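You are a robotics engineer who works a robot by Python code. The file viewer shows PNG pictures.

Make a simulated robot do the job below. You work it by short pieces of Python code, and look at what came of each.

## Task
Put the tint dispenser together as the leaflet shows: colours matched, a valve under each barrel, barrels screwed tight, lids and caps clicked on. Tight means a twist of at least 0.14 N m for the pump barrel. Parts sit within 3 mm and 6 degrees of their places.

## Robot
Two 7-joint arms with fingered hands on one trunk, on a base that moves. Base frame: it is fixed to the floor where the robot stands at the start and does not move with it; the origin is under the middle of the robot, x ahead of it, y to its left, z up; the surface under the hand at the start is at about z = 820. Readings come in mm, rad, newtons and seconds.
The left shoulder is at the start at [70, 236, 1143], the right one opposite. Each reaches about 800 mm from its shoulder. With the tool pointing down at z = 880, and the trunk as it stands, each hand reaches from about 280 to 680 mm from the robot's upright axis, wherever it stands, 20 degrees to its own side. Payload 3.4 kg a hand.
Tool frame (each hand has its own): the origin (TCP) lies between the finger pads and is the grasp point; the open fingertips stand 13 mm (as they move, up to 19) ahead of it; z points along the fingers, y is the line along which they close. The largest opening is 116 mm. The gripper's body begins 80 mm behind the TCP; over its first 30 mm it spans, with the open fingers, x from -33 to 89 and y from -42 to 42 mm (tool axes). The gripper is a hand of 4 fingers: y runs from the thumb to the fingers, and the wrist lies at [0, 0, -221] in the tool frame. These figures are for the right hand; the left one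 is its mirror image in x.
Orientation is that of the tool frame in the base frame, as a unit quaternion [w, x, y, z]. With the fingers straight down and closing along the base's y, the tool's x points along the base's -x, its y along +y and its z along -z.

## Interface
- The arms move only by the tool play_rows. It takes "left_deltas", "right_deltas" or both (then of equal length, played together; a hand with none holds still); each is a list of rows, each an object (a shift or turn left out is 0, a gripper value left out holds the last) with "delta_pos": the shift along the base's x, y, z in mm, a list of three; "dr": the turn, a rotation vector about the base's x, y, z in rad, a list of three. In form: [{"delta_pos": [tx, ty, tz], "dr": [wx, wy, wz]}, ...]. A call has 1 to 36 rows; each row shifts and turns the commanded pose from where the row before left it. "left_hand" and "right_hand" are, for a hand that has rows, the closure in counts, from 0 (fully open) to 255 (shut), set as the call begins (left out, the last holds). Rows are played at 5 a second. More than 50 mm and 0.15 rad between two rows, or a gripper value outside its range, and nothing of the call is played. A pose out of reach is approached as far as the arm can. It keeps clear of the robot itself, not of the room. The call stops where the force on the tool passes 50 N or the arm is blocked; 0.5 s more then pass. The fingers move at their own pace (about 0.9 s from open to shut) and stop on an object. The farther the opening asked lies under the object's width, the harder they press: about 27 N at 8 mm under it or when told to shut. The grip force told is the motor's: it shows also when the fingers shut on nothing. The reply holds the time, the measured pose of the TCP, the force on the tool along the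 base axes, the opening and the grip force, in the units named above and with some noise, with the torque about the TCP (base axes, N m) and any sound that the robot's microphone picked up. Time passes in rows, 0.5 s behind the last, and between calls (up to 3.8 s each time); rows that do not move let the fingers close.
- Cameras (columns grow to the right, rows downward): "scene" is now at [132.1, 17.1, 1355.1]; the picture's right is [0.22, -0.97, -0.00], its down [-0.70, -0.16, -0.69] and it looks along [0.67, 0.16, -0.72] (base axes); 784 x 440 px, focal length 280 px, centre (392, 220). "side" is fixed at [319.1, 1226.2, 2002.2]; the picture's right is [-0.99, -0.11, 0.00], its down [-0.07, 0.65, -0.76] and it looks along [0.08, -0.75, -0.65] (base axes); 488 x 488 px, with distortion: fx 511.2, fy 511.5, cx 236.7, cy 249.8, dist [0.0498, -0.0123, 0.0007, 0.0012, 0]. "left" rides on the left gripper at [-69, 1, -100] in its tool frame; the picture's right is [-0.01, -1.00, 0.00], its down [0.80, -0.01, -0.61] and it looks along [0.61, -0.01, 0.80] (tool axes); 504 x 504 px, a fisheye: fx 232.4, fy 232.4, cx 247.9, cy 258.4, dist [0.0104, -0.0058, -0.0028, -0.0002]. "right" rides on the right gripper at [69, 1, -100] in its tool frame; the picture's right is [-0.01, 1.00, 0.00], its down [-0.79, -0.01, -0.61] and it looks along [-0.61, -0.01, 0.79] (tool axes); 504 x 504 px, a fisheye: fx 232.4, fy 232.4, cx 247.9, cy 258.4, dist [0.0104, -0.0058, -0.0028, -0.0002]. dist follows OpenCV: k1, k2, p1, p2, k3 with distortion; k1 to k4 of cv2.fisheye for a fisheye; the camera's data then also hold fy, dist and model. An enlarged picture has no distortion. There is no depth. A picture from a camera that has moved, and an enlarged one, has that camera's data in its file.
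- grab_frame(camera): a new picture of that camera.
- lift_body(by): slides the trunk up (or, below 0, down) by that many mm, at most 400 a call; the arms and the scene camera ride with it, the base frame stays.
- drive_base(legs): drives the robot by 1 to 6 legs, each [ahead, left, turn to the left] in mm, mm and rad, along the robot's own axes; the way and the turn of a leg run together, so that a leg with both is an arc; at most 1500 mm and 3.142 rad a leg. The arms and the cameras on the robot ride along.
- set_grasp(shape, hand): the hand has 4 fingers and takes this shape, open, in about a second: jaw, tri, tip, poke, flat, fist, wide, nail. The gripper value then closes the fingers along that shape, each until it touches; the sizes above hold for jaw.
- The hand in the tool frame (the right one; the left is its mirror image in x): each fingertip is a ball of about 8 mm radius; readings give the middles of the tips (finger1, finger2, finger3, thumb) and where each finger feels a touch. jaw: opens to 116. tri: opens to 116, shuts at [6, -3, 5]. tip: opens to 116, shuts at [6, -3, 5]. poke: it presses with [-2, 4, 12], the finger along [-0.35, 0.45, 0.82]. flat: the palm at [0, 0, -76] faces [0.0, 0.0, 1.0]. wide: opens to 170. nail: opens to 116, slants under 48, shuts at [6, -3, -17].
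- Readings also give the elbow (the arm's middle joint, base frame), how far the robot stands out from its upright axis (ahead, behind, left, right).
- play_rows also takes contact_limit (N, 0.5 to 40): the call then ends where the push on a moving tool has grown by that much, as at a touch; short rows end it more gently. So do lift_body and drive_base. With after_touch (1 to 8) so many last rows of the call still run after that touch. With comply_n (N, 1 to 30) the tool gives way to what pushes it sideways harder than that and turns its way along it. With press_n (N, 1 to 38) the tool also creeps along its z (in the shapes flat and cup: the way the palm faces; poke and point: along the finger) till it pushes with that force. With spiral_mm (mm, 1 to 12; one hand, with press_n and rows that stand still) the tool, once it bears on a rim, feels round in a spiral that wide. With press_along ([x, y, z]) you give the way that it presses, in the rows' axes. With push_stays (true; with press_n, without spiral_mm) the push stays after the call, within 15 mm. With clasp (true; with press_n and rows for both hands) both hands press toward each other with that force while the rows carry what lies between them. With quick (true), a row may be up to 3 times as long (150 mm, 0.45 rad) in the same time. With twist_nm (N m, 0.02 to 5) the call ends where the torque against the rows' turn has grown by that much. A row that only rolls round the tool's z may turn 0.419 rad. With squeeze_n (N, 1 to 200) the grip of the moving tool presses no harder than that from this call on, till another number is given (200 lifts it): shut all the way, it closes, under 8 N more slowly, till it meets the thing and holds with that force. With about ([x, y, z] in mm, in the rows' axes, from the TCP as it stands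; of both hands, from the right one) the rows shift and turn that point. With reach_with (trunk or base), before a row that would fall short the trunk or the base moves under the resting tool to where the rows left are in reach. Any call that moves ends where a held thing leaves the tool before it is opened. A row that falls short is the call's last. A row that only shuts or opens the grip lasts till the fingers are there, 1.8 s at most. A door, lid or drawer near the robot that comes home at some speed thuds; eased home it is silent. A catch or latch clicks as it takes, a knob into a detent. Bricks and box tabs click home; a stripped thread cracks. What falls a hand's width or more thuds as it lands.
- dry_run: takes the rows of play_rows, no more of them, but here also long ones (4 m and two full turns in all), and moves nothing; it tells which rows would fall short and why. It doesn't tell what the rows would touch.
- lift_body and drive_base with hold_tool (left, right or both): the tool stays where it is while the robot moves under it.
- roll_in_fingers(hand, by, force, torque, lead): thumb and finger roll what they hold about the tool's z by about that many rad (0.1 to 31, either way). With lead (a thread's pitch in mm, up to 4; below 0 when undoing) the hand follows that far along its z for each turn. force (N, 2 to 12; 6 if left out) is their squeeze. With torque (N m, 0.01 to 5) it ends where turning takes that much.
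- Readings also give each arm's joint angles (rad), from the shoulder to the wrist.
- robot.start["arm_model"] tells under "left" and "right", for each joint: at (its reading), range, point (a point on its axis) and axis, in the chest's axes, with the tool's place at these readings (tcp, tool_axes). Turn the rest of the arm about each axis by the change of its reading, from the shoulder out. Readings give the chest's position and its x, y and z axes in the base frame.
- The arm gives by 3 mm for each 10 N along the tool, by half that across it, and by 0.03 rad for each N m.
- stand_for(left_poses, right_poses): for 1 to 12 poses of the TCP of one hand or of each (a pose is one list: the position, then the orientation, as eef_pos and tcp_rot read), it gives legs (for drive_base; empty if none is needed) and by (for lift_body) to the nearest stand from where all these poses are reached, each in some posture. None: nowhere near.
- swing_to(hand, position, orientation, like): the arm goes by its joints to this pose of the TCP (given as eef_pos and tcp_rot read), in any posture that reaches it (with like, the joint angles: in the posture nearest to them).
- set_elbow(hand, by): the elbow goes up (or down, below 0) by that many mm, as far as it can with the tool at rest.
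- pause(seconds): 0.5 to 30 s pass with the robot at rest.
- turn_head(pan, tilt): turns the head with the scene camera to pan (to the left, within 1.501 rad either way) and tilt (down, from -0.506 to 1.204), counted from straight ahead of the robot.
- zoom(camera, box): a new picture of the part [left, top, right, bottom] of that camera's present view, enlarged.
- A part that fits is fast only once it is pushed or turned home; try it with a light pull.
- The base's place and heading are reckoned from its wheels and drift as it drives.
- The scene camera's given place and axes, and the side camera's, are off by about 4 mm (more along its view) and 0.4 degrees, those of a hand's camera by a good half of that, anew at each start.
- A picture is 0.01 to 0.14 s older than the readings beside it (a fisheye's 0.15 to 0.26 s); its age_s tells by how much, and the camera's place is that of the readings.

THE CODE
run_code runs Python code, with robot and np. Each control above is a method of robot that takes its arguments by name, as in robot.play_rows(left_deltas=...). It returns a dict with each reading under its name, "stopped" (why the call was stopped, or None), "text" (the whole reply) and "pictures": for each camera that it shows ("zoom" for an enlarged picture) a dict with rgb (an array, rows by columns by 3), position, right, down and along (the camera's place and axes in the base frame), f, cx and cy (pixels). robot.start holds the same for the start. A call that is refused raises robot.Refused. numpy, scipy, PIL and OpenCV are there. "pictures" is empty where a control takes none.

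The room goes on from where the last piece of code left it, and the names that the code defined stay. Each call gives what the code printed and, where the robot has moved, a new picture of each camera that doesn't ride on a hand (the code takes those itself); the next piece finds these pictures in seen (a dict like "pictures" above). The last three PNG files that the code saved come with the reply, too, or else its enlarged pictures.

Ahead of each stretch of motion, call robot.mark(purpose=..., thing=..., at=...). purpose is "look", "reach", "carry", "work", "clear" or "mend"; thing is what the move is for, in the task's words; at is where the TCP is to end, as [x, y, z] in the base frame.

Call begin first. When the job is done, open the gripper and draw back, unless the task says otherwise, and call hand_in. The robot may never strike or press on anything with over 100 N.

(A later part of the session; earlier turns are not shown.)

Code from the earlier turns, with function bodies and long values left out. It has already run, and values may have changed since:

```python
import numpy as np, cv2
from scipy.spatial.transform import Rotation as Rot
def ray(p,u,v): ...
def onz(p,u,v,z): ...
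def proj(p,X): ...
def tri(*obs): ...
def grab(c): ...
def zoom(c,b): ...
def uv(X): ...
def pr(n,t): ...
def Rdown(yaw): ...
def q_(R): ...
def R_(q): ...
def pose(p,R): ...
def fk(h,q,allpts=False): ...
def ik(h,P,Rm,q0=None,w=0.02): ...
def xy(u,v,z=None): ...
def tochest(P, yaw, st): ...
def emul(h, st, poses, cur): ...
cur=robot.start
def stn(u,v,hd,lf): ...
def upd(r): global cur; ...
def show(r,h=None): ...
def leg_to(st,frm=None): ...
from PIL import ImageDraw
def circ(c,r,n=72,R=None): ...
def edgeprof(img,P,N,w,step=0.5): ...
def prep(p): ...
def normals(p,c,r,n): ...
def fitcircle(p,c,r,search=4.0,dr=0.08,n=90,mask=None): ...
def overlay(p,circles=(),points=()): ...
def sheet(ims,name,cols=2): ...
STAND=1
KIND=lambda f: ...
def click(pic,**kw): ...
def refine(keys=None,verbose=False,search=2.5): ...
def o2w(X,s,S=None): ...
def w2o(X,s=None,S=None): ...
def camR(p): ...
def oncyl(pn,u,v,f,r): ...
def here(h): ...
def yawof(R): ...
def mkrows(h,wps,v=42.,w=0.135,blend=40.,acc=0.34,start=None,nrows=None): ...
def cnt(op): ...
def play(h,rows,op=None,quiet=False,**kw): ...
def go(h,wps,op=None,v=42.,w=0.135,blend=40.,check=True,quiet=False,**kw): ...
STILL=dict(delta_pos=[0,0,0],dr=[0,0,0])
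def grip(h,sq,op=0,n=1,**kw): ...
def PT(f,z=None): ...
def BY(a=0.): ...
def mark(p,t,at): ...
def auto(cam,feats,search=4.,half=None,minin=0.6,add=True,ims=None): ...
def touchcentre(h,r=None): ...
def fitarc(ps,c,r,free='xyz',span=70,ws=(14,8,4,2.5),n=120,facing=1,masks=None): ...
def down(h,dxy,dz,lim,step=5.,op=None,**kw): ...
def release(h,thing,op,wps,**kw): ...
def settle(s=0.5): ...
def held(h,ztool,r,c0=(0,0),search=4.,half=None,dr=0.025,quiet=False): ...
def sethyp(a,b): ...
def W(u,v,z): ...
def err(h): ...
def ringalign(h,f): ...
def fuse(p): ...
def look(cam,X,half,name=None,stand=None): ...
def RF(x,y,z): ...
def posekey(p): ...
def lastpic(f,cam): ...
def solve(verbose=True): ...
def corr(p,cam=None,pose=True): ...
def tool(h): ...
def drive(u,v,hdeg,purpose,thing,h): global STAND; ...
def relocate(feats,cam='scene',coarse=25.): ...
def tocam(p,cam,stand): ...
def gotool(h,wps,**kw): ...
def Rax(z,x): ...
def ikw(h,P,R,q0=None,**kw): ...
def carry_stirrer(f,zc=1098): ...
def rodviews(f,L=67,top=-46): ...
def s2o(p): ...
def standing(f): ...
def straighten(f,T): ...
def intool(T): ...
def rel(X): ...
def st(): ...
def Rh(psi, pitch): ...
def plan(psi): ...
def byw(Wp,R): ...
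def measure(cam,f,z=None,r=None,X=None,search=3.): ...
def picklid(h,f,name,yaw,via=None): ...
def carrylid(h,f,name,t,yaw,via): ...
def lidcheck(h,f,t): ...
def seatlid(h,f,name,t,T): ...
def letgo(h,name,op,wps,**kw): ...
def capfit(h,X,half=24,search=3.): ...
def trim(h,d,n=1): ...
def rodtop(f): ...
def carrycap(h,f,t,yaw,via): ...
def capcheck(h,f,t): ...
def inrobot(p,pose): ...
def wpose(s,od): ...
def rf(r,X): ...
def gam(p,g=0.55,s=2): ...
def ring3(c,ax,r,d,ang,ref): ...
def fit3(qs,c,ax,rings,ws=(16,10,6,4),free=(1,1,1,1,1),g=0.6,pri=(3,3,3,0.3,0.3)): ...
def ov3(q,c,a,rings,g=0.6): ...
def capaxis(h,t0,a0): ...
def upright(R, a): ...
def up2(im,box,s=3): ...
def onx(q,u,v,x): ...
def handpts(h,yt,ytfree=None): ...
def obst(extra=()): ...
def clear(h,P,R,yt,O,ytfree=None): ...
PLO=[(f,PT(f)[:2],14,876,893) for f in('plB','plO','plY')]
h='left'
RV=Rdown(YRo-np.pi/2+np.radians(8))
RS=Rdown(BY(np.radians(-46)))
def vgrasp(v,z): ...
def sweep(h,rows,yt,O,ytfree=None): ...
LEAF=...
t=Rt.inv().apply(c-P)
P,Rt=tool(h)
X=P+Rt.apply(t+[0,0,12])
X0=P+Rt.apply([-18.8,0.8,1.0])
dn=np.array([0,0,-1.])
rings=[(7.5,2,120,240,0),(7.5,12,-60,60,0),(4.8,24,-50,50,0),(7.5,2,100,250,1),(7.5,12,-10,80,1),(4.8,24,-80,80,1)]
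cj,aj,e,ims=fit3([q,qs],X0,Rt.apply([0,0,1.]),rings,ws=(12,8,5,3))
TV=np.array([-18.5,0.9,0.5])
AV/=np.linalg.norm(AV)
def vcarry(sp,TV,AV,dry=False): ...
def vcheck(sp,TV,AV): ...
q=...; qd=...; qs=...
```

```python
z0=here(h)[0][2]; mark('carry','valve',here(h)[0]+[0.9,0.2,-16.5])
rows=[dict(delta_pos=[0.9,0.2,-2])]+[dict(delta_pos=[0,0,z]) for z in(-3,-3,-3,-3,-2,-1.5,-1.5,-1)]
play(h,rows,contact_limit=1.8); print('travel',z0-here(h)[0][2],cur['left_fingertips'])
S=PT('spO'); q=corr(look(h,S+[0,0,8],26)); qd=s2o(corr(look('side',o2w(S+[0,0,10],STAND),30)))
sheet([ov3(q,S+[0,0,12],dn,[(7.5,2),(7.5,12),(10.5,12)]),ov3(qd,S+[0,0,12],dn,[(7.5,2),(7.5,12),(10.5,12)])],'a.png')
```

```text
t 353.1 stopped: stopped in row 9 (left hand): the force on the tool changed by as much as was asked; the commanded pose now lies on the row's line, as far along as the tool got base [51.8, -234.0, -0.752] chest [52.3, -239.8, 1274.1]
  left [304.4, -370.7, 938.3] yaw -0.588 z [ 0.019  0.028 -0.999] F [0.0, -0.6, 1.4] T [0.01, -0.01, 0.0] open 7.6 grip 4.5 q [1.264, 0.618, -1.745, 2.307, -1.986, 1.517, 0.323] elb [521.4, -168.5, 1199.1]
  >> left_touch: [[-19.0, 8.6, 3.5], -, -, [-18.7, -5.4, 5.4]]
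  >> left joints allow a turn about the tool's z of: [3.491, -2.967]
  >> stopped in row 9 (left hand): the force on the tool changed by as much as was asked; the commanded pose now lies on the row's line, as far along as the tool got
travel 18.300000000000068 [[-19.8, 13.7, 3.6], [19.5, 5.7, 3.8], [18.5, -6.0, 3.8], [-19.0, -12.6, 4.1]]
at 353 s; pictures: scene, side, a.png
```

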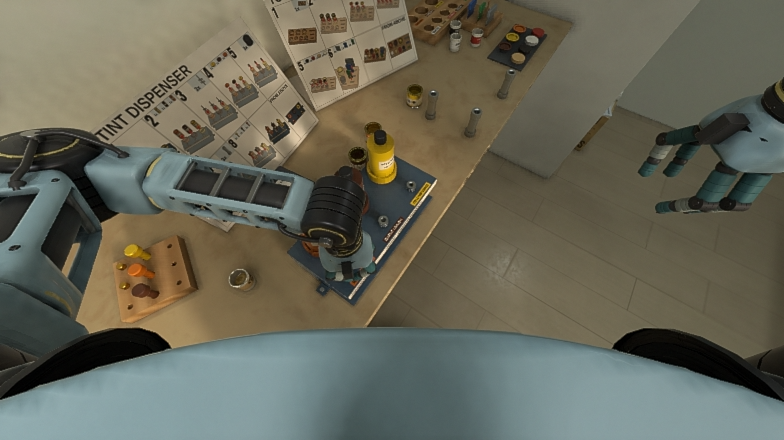

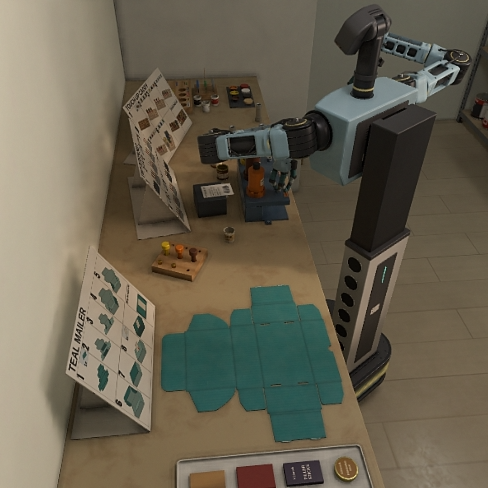

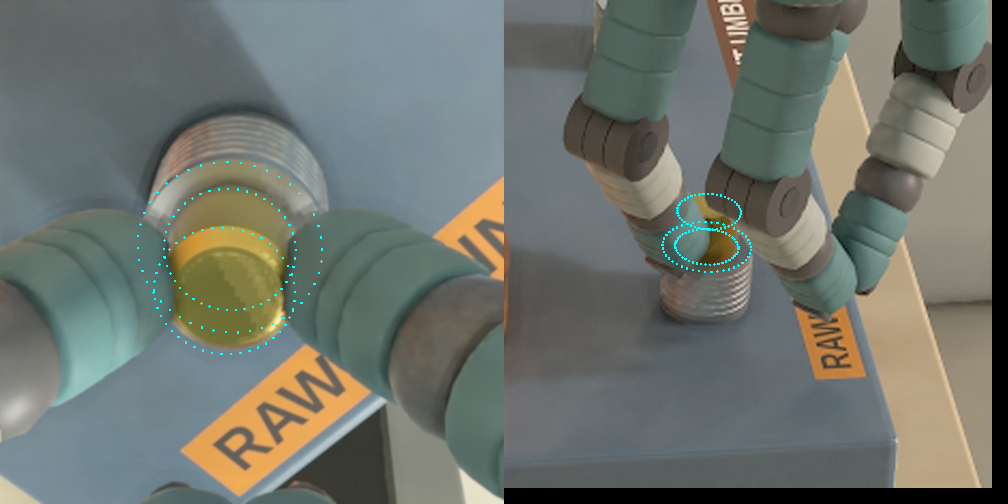

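```python
def vfit(h,X,half=22):
    q=corr(look(h,X,half)); c,rr,rms,inl=fitcircle(q,X-[0,0,2],7.5,search=3.5,dr=0.0)
    cj,aj,e,ims=fit3([q],c+[0,0,2],dn,[(7.5,2,-75,75),(7.2,2,120,240),(7.5,12,-70,70)],ws=(8,5,3),free=(1,1,0,0,0)); return cj,e,ims[0],q
def vreach(v,frm):
    P,R0=here(h); dd=tool(h)[0]-P; Hv=vgrasp(v,868)-dd; vv=uv(o2w(PT(frm),STAND))[1]
    wps=[(P+[0,0,1.5],R0,0),(np.r_[P[:2],1075],R0,32),(W(385,min(-420,vv+70),1085),Rdown(-0.8),60),(W(550,-270,1030),Rdown(-1.3),70),(np.r_[Hv[:2],940],RV,35),(Hv,RV)]
    rows=[STILL]+mkrows(h,wps,v=42); tx=robot.dry_run(left_deltas=rows)['text']; sw=sweep(h,rows,21,obst(PLO+LEAF)); print(len(rows),tx[:150].split('\n')[0],min(sw))
    if not tx.startswith('every row') or min(sw)[0]<10: return
    mark('reach','valve',vgrasp(v,862)); play(h,rows,25,quiet=True); settle(); show(cur,h)
    P,Rt=tool(h); c,e,im,q=vfit(h,PT(v,860.3)); t=Rt.inv().apply(c-P); print(P,(c-PT(v)).round(1),round(e,2),'in tool',t.round(2),cur['left_fingertips'])
    im.resize((1008,1008)).save('a.png'); return P,Rt,c,t
r_=vreach('v2','spO')
S=PT('spO'); ov3(corr(look('scene',S+[0,0,6],24)),S+[0,0,12],dn,[(7.5,2),(7.5,12),(10.5,12)]).save('b.png')
```

```text
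22 every row is in reach (18.0, 'canO')
t 359.9 stopped: None base [51.8, -234.0, -0.752] chest [51.7, -236.1, 1274.5]
  left [637.5, 26.8, 868.2] yaw -1.644 z [ 0.002  0.004 -1.   ] F [0.4, 0.5, -0.5] T [-0.02, 0.02, -0.01] open 25.3 grip 0.0 q [1.19, 1.831, -1.888, 1.634, -1.503, 0.881, -2.7] elb [415.9, 114.1, 1282.2]
  >> left_mean force: [0.15, 0.08, -0.09]
  >> right_mean force: [0.1, -0.39, -0.04]
[637.4425815   27.16590784 867.84520779] [0.5 0.7 0.9] 1.08 in tool [-18.11   0.49   7.48] [[-19.7, 20.9, 5.0], [18.3, 20.1, 3.9], [18.9, -20.9, 4.3], [-19.4, -21.0, 4.6]]
at 360 s; pictures: scene, side, a.png, b.png
```

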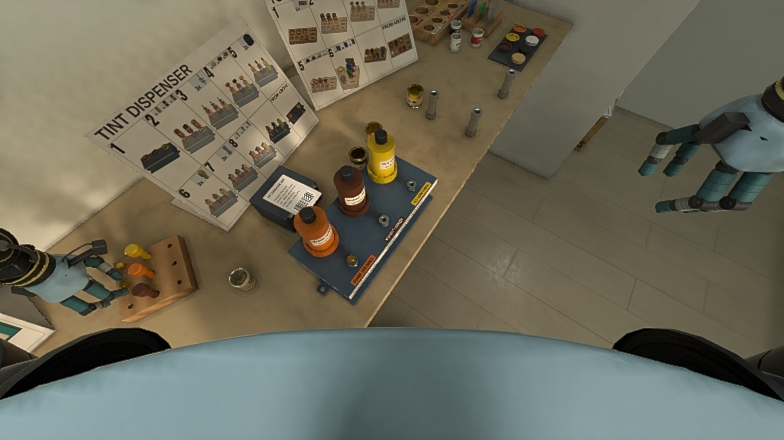

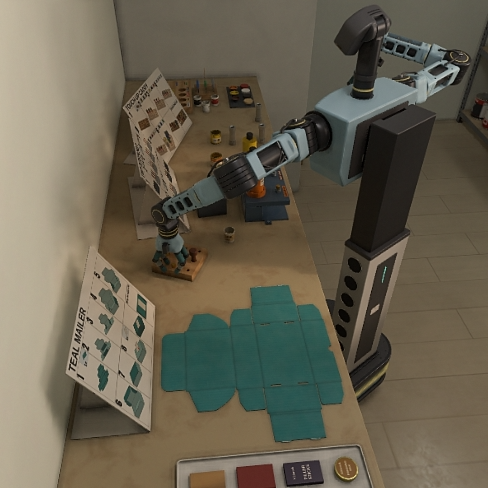

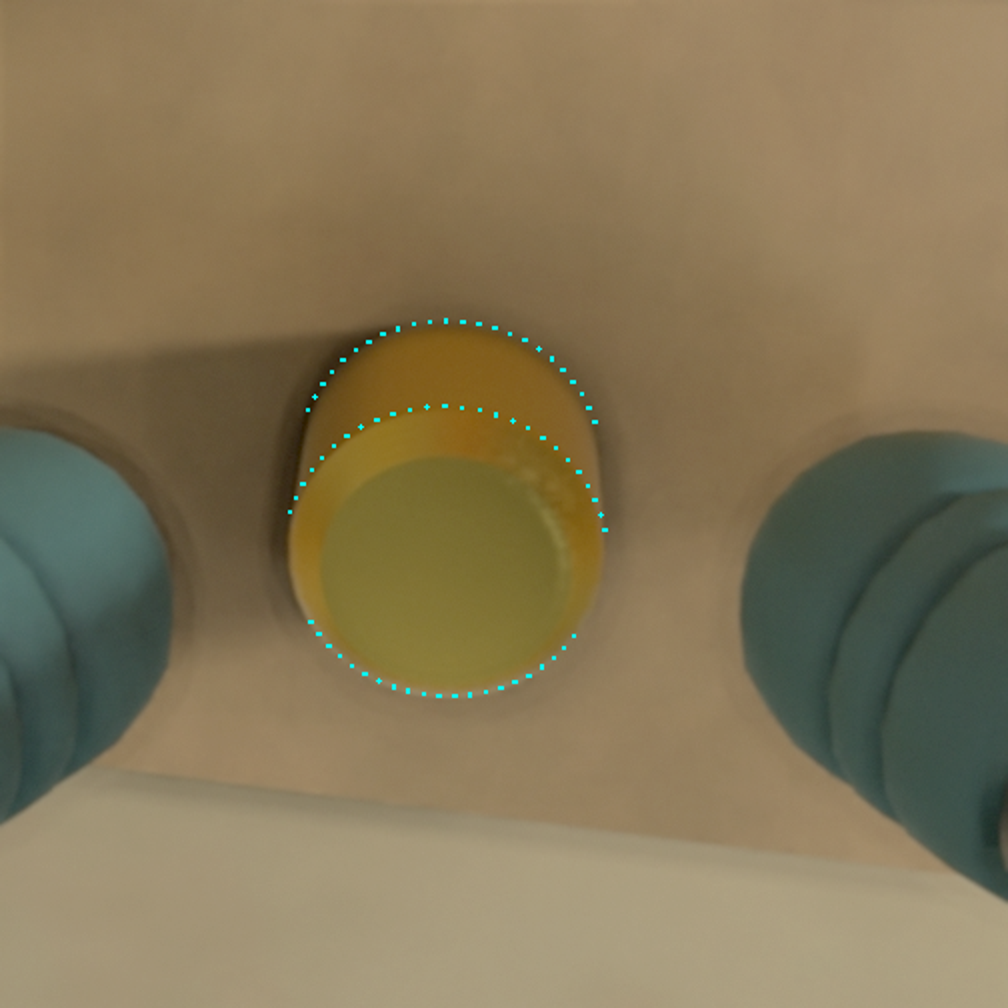

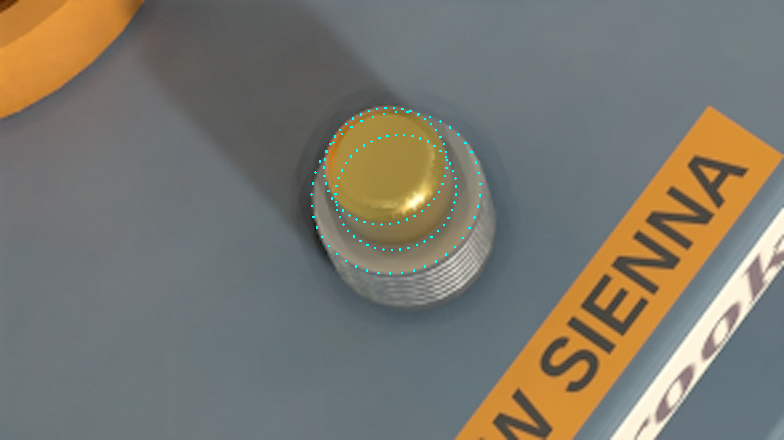

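```python
def vpinch(P,Rt,c,t,op=None):
    d=Rt.apply([t[0]+19.0,t[1],0])*0.8
    rows=[dict(delta_pos=[d[0],d[1],-2.5])]+[dict(delta_pos=[0,0,z]) for z in(-2,-1.5,-1,-1)]
    play(h,rows,op,contact_limit=2,quiet=True); print(cur['stopped'],cur['left_eef_pos'],cur['left_wrist_force'],cur.get('left_touch'))
    P,Rt=tool(h); c,e,im,q=vfit(h,c); t=Rt.inv().apply(c-P); print('in tool',t.round(2))
    if abs(t[1])<1.7 and abs(t[0]+19.0)<1.2 and P[2]<863.2:
        grip(h,5,quiet=True); settle(); show(cur,h); print(cur['left_fingertips'])
        P,Rt=tool(h); c,e,im,q=vfit(h,c); t=Rt.inv().apply(c-P); print('in tool',t.round(2))
    im.resize((1008,1008)).save('a.png'); return P,Rt,c,t
r_=vpinch(*r_)
```

```text
stopped in row 5 (left hand): the force on the tool changed by as much as was asked; the commanded pose now lies on the row's line, as far along as the tool got [637.9, 27.8, 862.7] [-0.1, -0.5, 1.7] [[-19.3, 21.7, 14.6], None, None, [-18.6, -22.2, 14.2]]
in tool [-18.93   0.06   1.67]
t 362.9 stopped: None base [51.8, -234.0, -0.752] chest [51.4, -236.3, 1274.5]
  left [638.5, 28.4, 862.1] yaw -1.644 z [ 0.002  0.004 -1.   ] F [0.1, 0.0, 1.9] T [-0.02, 0.02, 0.01] open 6.7 grip 5.2 q [1.182, 1.812, -1.904, 1.609, -1.487, 0.859, -2.712] elb [421.0, 112.8, 1277.5]
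  >> left_mean force: [0.23, 0.09, 2.13]
  >> left_touch: [[-20.3, 9.2, 6.2], -, -, [-20.8, -11.4, 10.8]]
  >> right_mean force: [-0.31, -0.2, -0.16]
[[-18.8, 15.4, 3.7], [18.8, 8.2, 5.4], [19.1, -6.3, 5.5], [-17.5, -14.2, 4.5]]
in tool [-19.4    0.78   1.42]
at 363 s; pictures: scene, side, a.png
```

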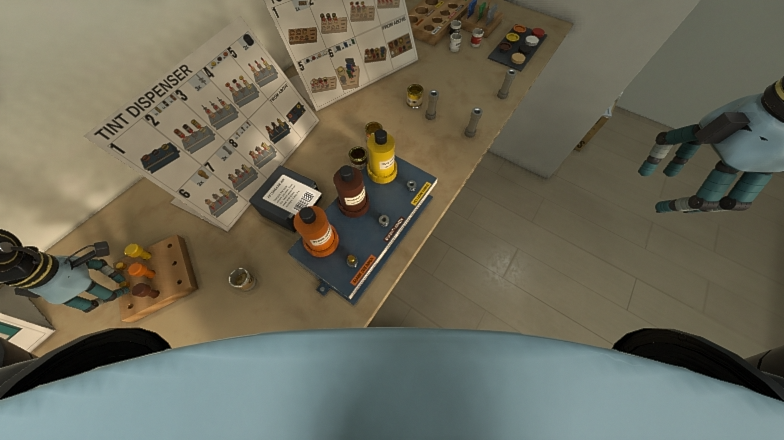

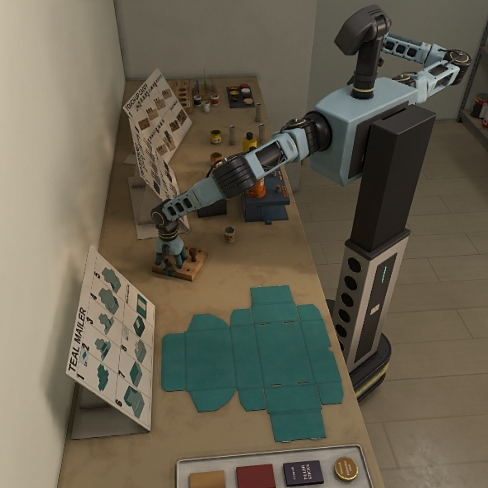

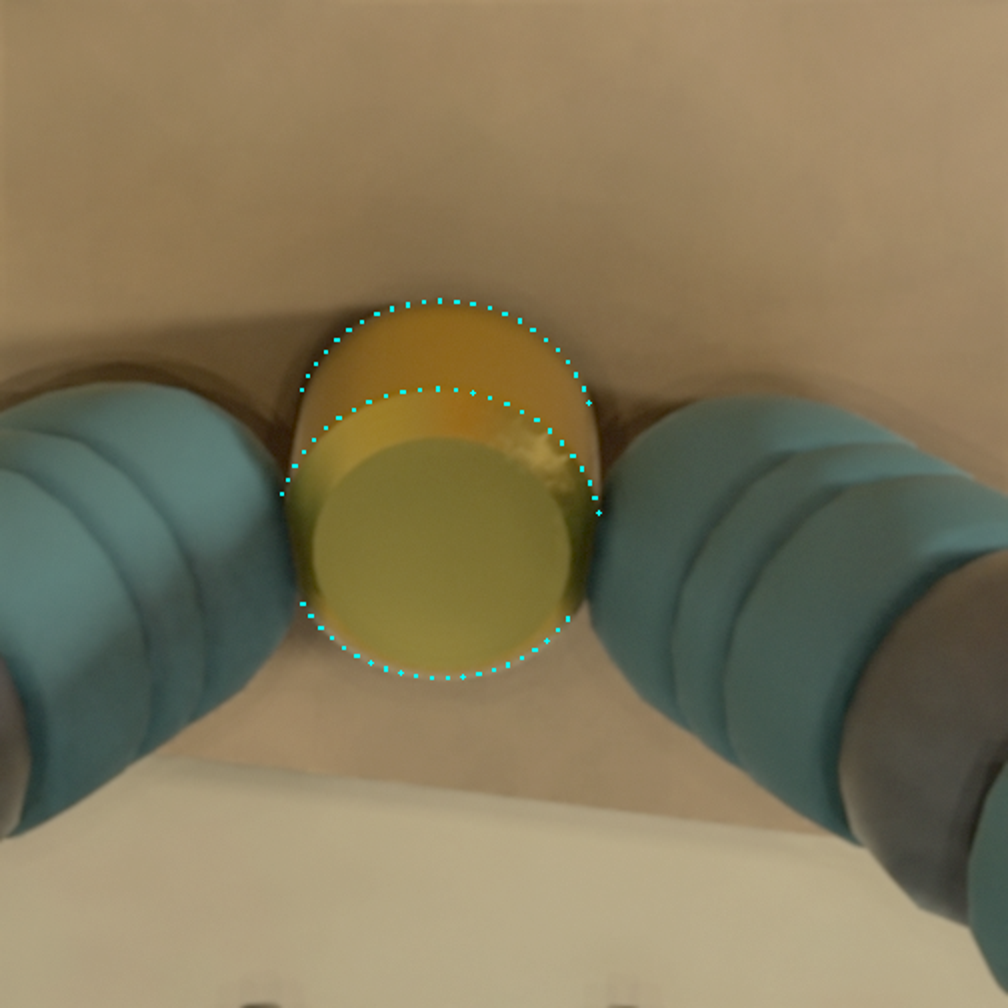

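```python
VR=[(7.5,2,-55,55),(7.2,2,140,220),(7.5,11.8,-60,60),(4.7,24,-50,50)]
def vlift(t):
    mark('carry','valve',here(h)[0]+[0,0,56])
    play(h,[dict(delta_pos=[0,0,z]) for z in(4,8,8,8,10,10,8)]); print(cur['left_fingertips'])
    P,Rt=tool(h); t=np.array([t[0],t[1],t[2]-0.5]); X=P+Rt.apply(t+[0,0,12]); q=corr(look(h,X,26)); qs=corr(look('scene',X,28))
    cj,aj,e,ims=fit3([q],P+Rt.apply(t),Rt.apply([0,0,1.]),VR,ws=(12,8,5,3),pri=(3,3,0.02,0.3,0.3))
    TV=Rt.inv().apply(cj-P); AV=Rt.inv().apply(aj); print(TV.round(2),AV.round(3),round(e,2))
    sheet([up2(ims[0],(110,150,370,430),3),up2(ov3(qs,cj,aj,[(7.5,2),(7.5,12),(4.7,24)]),(200,60,560,340),3)],'a.png'); return TV,AV
TV,AV=vlift(r_[3])
```

```text
t 365.0 stopped: None base [51.8, -234.0, -0.752] chest [51.7, -236.1, 1274.5]
  left [637.6, 28.1, 916.4] yaw -1.646 z [ 0.002  0.004 -1.   ] F [0.8, -0.7, -0.4] T [-0.02, 0.03, 0.02] open 8.1 grip 2.9 q [1.189, 1.934, -1.751, 1.721, -1.511, 1.023, -2.707] elb [396.0, 128.5, 1297.0]
  >> left_touch: [[-19.5, 7.7, 5.0], -, -, [-19.4, -6.9, 4.2]]
  >> left joints allow a turn about the tool's z of: [0.175, -5.585]
[[-18.6, 13.2, 3.7], [19.1, 7.1, 3.8], [18.5, -4.8, 4.1], [-18.6, -13.7, 4.2]]
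[-19.67   0.79   0.92] [-0.005 -0.026  1.   ] 0.41
at 365 s; pictures: scene, side
```

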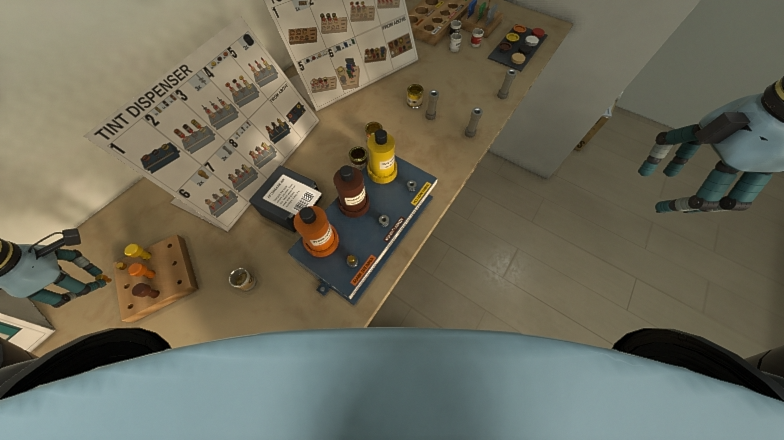

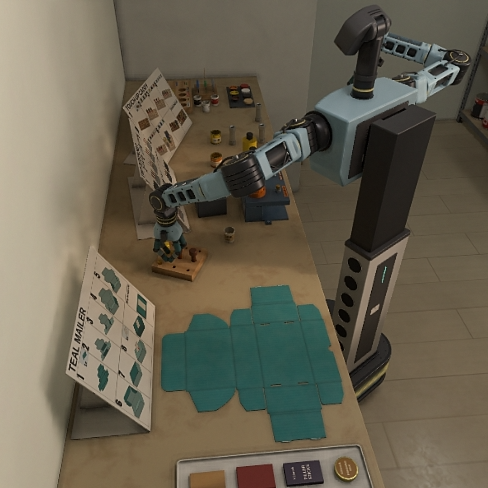

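View /tmp/a.png

```text
The path /tmp/a.png does not exist. Please provide a valid path.
```

```python
P,Rt=tool(h); X=P+Rt.apply(TV+[0,0,12]); q=corr(look(h,X,26)); qs=corr(look('scene',X,28))
cj,aj,e,ims=fit3([q],P+Rt.apply(TV),Rt.apply(AV),VR,ws=(8,5,3),pri=(3,3,0.02,0.3,0.3)); print(Rt.inv().apply(cj-P).round(2),Rt.inv().apply(aj).round(3),e)
sheet([up2(ims[0],(110,150,370,430),3),up2(ov3(qs,cj,aj,[(7.5,2),(7.5,12),(4.7,24)]),(200,60,560,340),3)],'d.png')
```

```text
[-19.66   0.77   0.93] [-0.005 -0.025  1.   ] 0.2589522060154371
at 365 s; pictures: none, as the robot has not moved
```

```python
sheet([up2(ims[0],(110,150,370,430),2),up2(ov3(qs,cj,aj,[(7.5,2),(7.5,12),(4.7,24)]),(200,60,560,340),2)],'a.png')
```

```text
at 365 s; pictures: a.png
```

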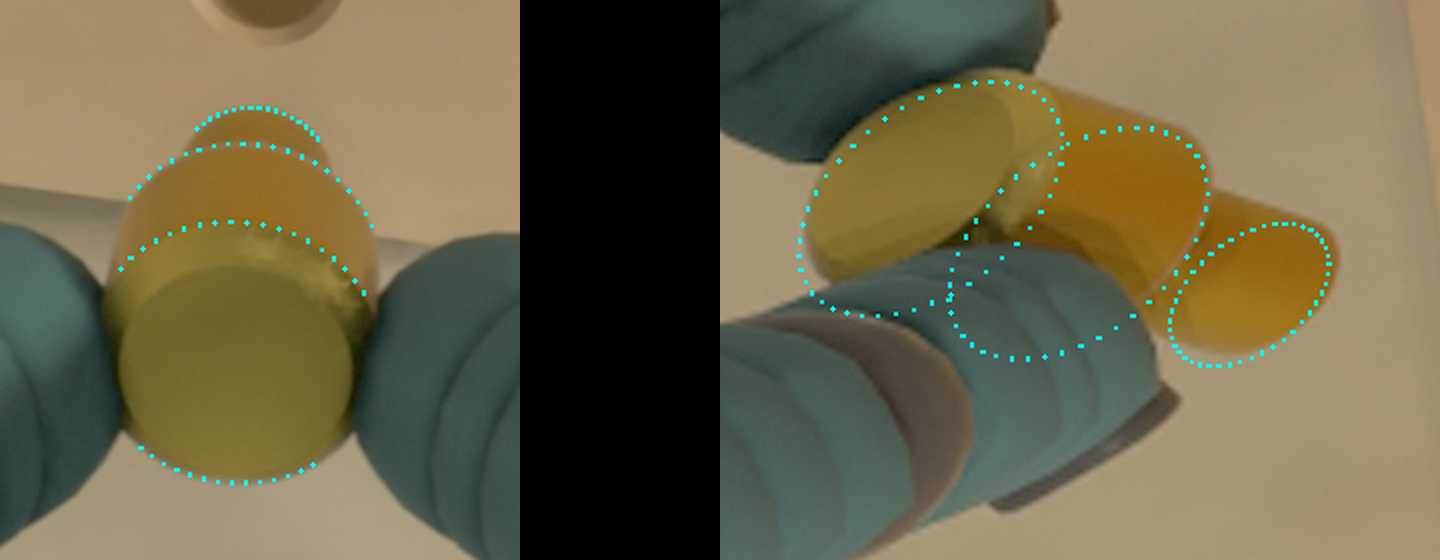

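```python
def vcheck(sp,TV,AV):
    P,Rt=tool(h); S=PT(sp); X0=P+Rt.apply(TV); q=corr(look(h,S+[0,0,14],30)); qs=corr(look('scene',S+[0,0,14],28)); qd=s2o(corr(look('side',o2w(S+[0,0,14],STAND),40)))
    cs,_,e1,i1=fit3([q],S,dn,[(10.5,0,-100,100)],ws=(14,8,5,3),free=(1,1,0,0,0))
    cj,aj,e,i2=fit3([q],X0,Rt.apply(AV),VR,ws=(10,6,4,3),pri=(3,3,0.02,0.3,0.3))
    off=cs-S; tip=cj+24*aj-off; print('spigot seen - model',off.round(1),round(e1,2),'valve',Rt.inv().apply(cj-P).round(2),Rt.inv().apply(aj).round(3),round(e,2),'tip - spigot',(tip-S).round(2),'axis',aj.round(3))
    RG=[(7.5,2),(7.5,12),(4.7,24)]
    a=ov3(q,cj,aj,RG); dd_=ImageDraw.Draw(a)
    for r in(10.5,5.5):
        for u,v in proj(q,circ(cs,r,36)): dd_.ellipse([u-.7,v-.7,u+.7,v+.7],fill=(255,0,255))
    out=[a]
    for qq in(qs,qd):
        b=ov3(qq,cj-off,aj,RG); dd_=ImageDraw.Draw(b)
        for u,v in proj(qq,circ(S,10.5,36)): dd_.ellipse([u-.7,v-.7,u+.7,v+.7],fill=(255,0,255))
        out.append(b)
    out[0].resize((1008,1008)).save('a.png'); sheet([up2(out[1],(180,0,620,440),2),up2(out[2],(100,60,400,400),2)],'b.png')
    return tip-S,q,qs,qd
if vcarry('spB',TV,AV): d,q,qs,qd=vcheck('spB',TV,AV)
```

```text
24 every row is in reach (20.6, 'canB') 29.6
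t 371.7 stopped: None base [51.8, -234.0, -0.752] chest [52.0, -240.1, 1273.0]
  left [325.9, -476.5, 955.9] yaw -0.588 z [ 0.015  0.023 -1.   ] F [-0.5, -0.5, -0.2] T [0.02, 0.01, -0.01] open 6.0 grip 2.6 q [1.306, 0.375, -1.613, 1.901, -1.848, 1.546, 0.129] elb [501.8, -232.6, 1204.0]
  >> left_mean force: [-0.18, 0.09, 0.02]
  >> left_touch: [[-19.4, 8.6, 3.4], -, -, [-19.4, -6.5, 3.3]]
  >> right_mean force: [0.25, 0.17, 0.33]
spigot seen - model [-0.4 -0.4  0. ] 0.13 valve [-20.8    0.69   0.93] [-0.005 -0.004  1.   ] 0.38 tip - spigot [ 0.67 -0.24  5.02] axis [ 0.018  0.017 -1.   ]
at 372 s; pictures: scene, side, a.png, b.png
```

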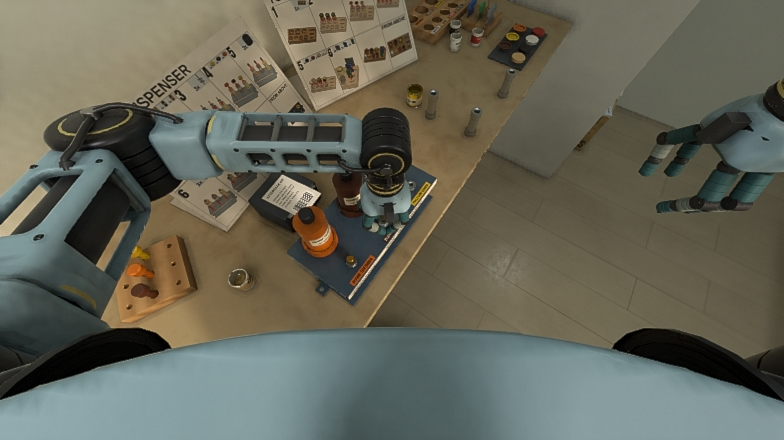

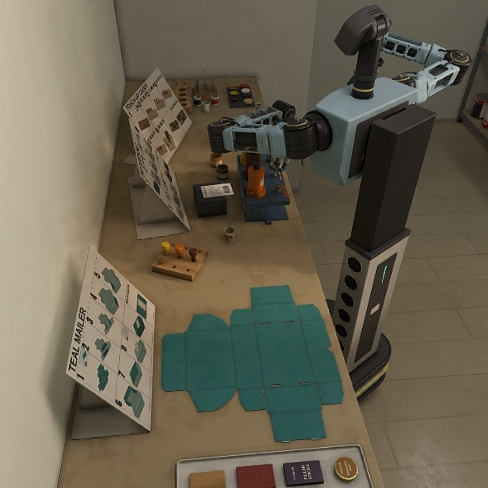

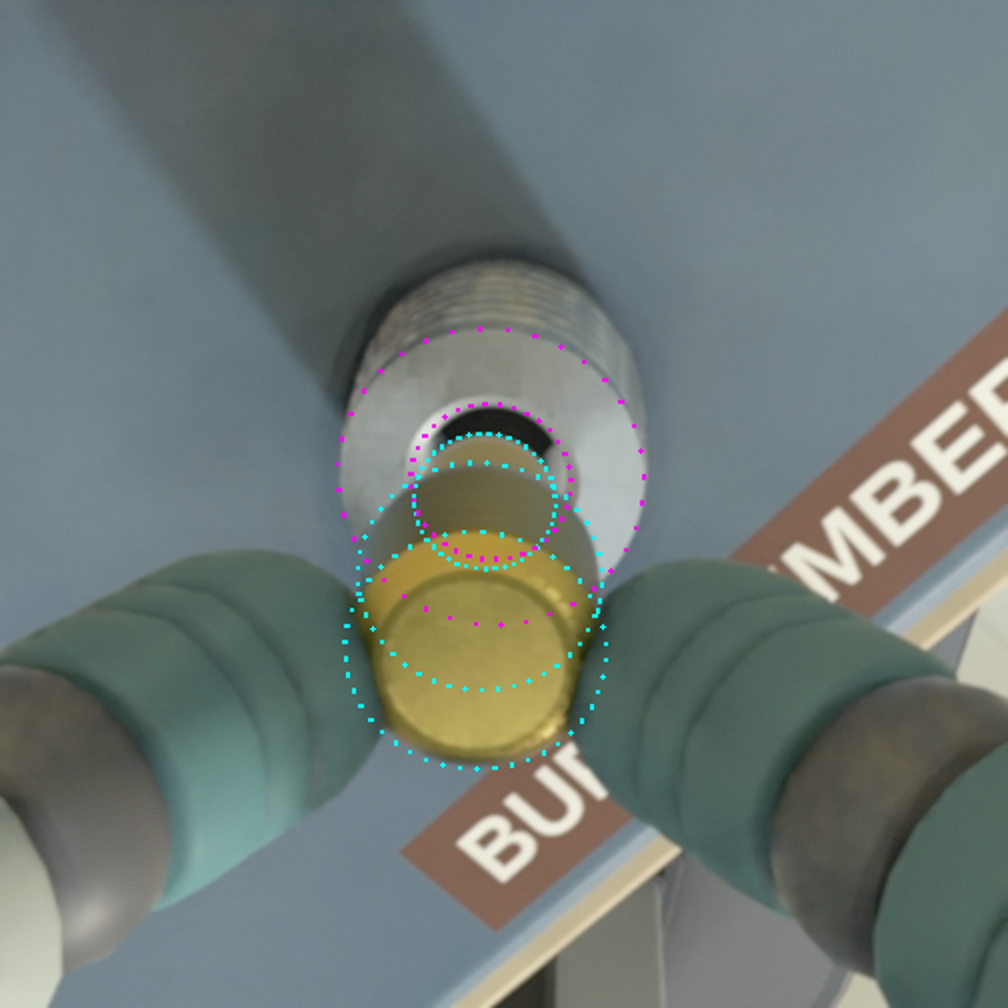

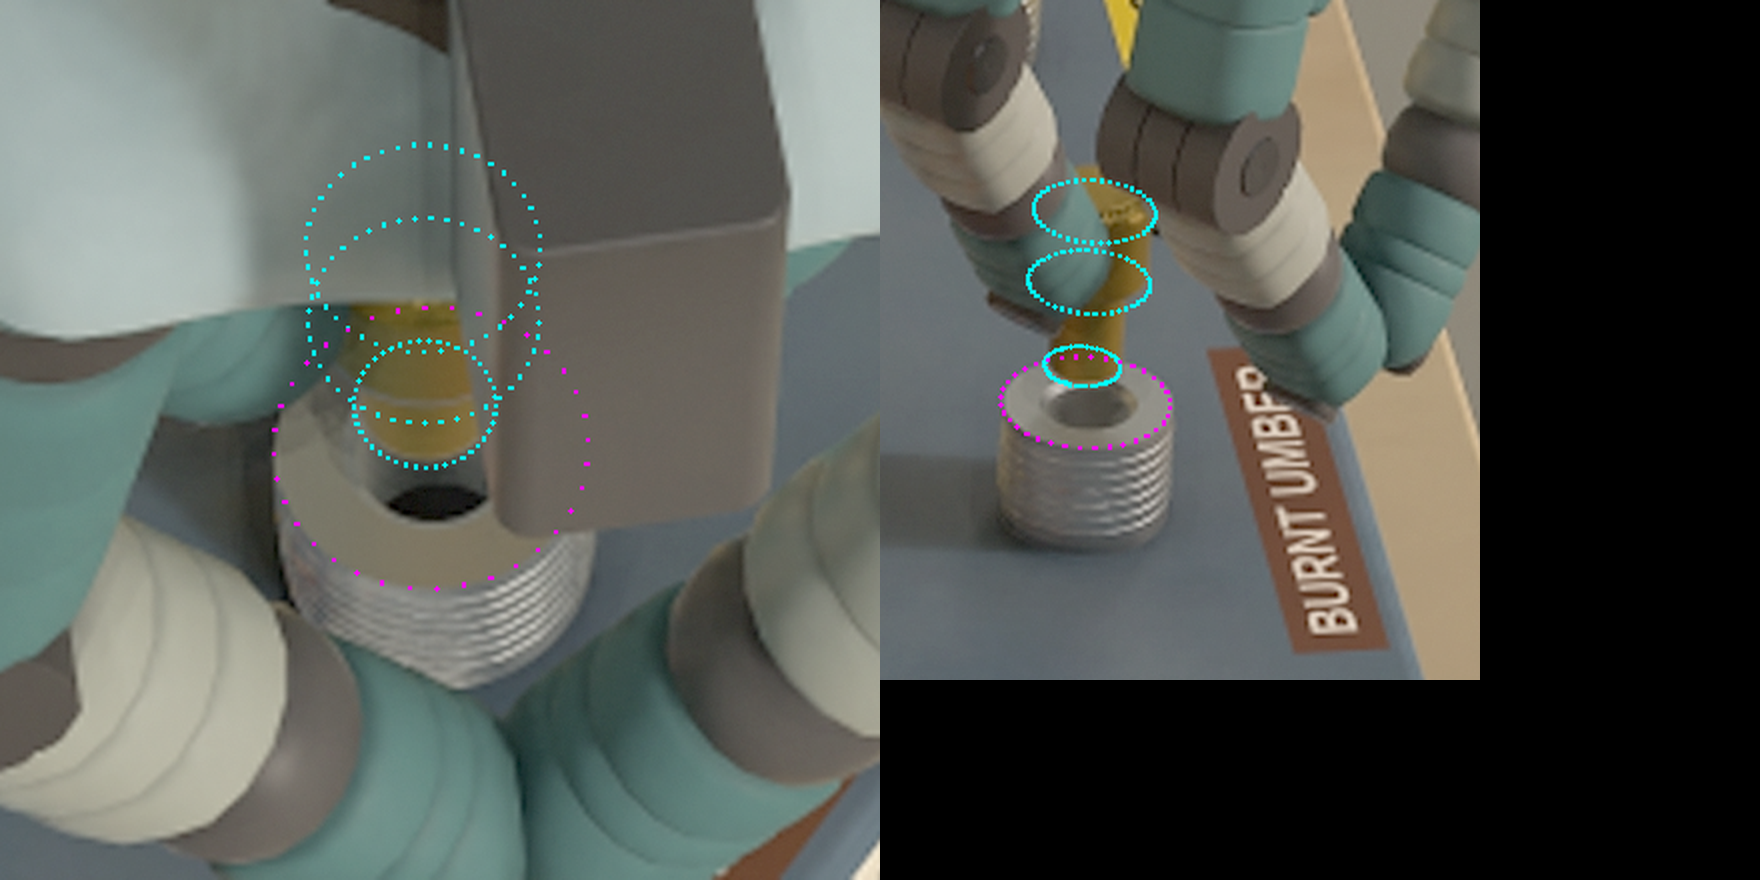

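```python
def vinsert(sp,d):
    z0=here(h)[0][2]; mark('carry','valve',here(h)[0]+[-d[0],-d[1],-18])
    rows=[dict(delta_pos=[-d[0],-d[1],-2])]+[dict(delta_pos=[0,0,z]) for z in(-3,-3,-3,-3,-2,-1.5,-1.5,-1)]
    play(h,rows,contact_limit=1.6); print('travel',z0-here(h)[0][2],cur['left_fingertips'])
    S=PT(sp); q=corr(look(h,S+[0,0,8],26)); qd=s2o(corr(look('side',o2w(S+[0,0,10],STAND),30)))
    sheet([ov3(q,S+[0,0,12],dn,[(7.5,2),(7.5,12),(10.5,12)]),ov3(qd,S+[0,0,12],dn,[(7.5,2),(7.5,12),(10.5,12)])],'a.png')
vinsert('spB',[0.6,-0.4])
```

```text
t 374.1 stopped: stopped in row 9 (left hand): the force on the tool changed by as much as was asked; the commanded pose now lies on the row's line, as far along as the tool got base [51.8, -234.0, -0.752] chest [52.1, -240.2, 1273.0]
  left [325.0, -477.2, 938.4] yaw -0.590 z [ 0.015  0.023 -1.   ] F [-0.4, 0.1, 0.4] T [0.04, -0.01, -0.02] open 6.5 grip 3.1 q [1.279, 0.372, -1.641, 1.88, -1.883, 1.517, 0.122] elb [496.2, -233.8, 1196.3]
  >> left_touch: [[-18.8, 7.7, 3.1], -, -, [-19.8, -5.8, 4.0]]
  >> left joints allow a turn about the tool's z of: [3.142, -3.142]
  >> stopped in row 9 (left hand): the force on the tool changed by as much as was asked; the commanded pose now lies on the row's line, as far along as the tool got
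travel 17.5 [[-18.6, 13.2, 3.7], [19.1, 7.1, 3.8], [18.6, -4.8, 5.8], [-18.7, -12.7, 4.6]]
at 374 s; pictures: scene, side, a.png
```

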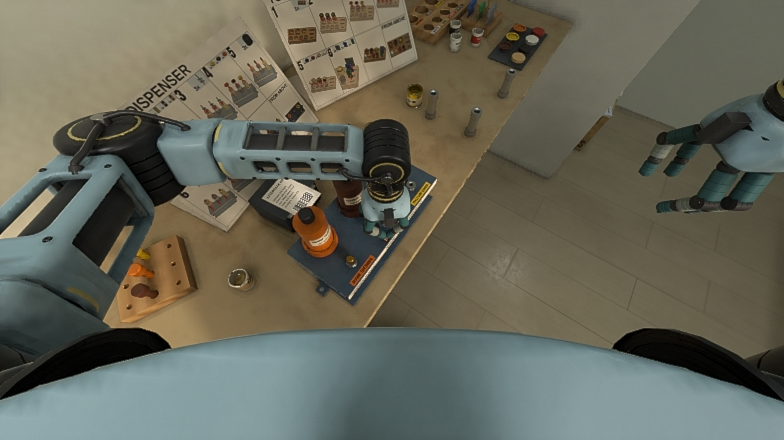

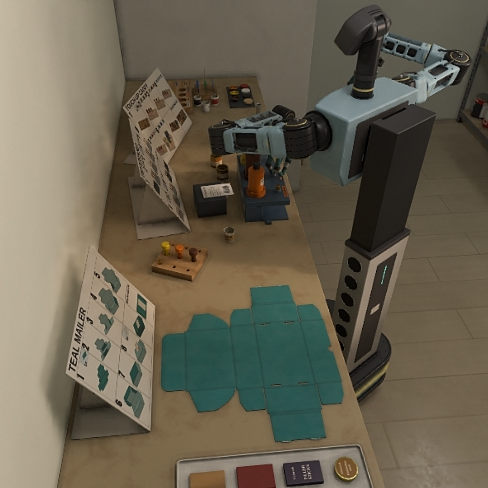

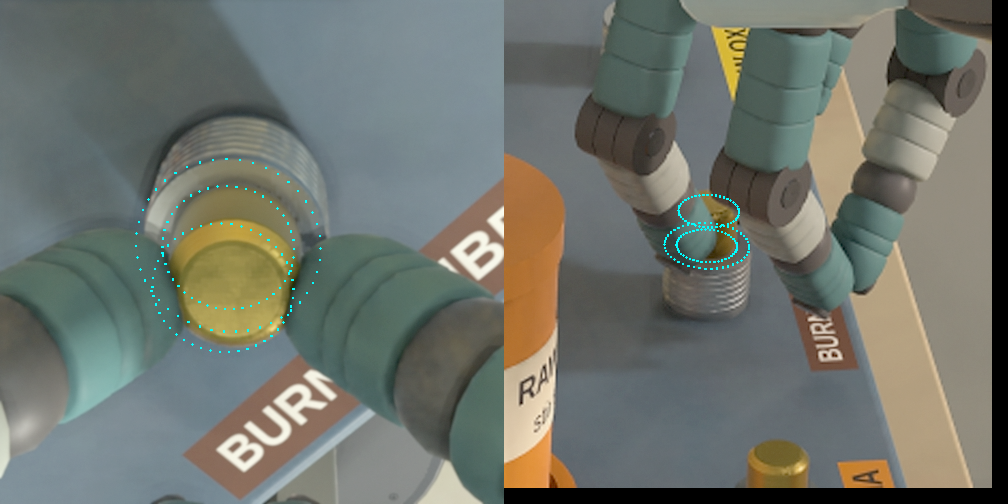

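```python
r_=vreach('v3','spB')
ims=[]
for sp in('spO','spB'):
    S=PT(sp); ims+=[up2(ov3(corr(look('scene',S+[0,0,6],24)),S+[0,0,12],dn,[(7.5,2),(7.5,12),(10.5,12)]),(220,40,560,400),2),up2(ov3(s2o(corr(look('side',o2w(S+[0,0,6],STAND),30))),S+[0,0,12],dn,[(7.5,2),(7.5,12),(10.5,12)]),(90,130,330,370),3)]
sheet(ims,'b.png')
```

```text
24 every row is in reach (18.6, 'plO')
t 381.3 stopped: None base [51.8, -234.0, -0.752] chest [52.6, -237.6, 1274.3]
  left [686.5, 14.7, 868.6] yaw -1.643 z [-0.006  0.    -1.   ] F [0.1, -0.2, -0.1] T [-0.02, -0.01, -0.01] open 25.7 grip 0.1 q [1.077, 1.67, -1.747, 1.407, -1.382, 0.929, -2.794] elb [448.4, 90.6, 1270.3]
  >> left_mean force: [0.11, 0.23, -0.07]
  >> right_mean force: [0.19, 0.26, 0.35]
[686.82426701  15.52800807 868.02591601] [1.7 0.8 0.9] 0.54 in tool [-17.04   0.7    7.72] [[-19.3, 20.8, 3.8], [18.5, 20.3, 5.2], [19.6, -20.9, 4.7], [-18.2, -21.4, 4.1]]
at 381 s; pictures: scene, side, a.png, b.png
```

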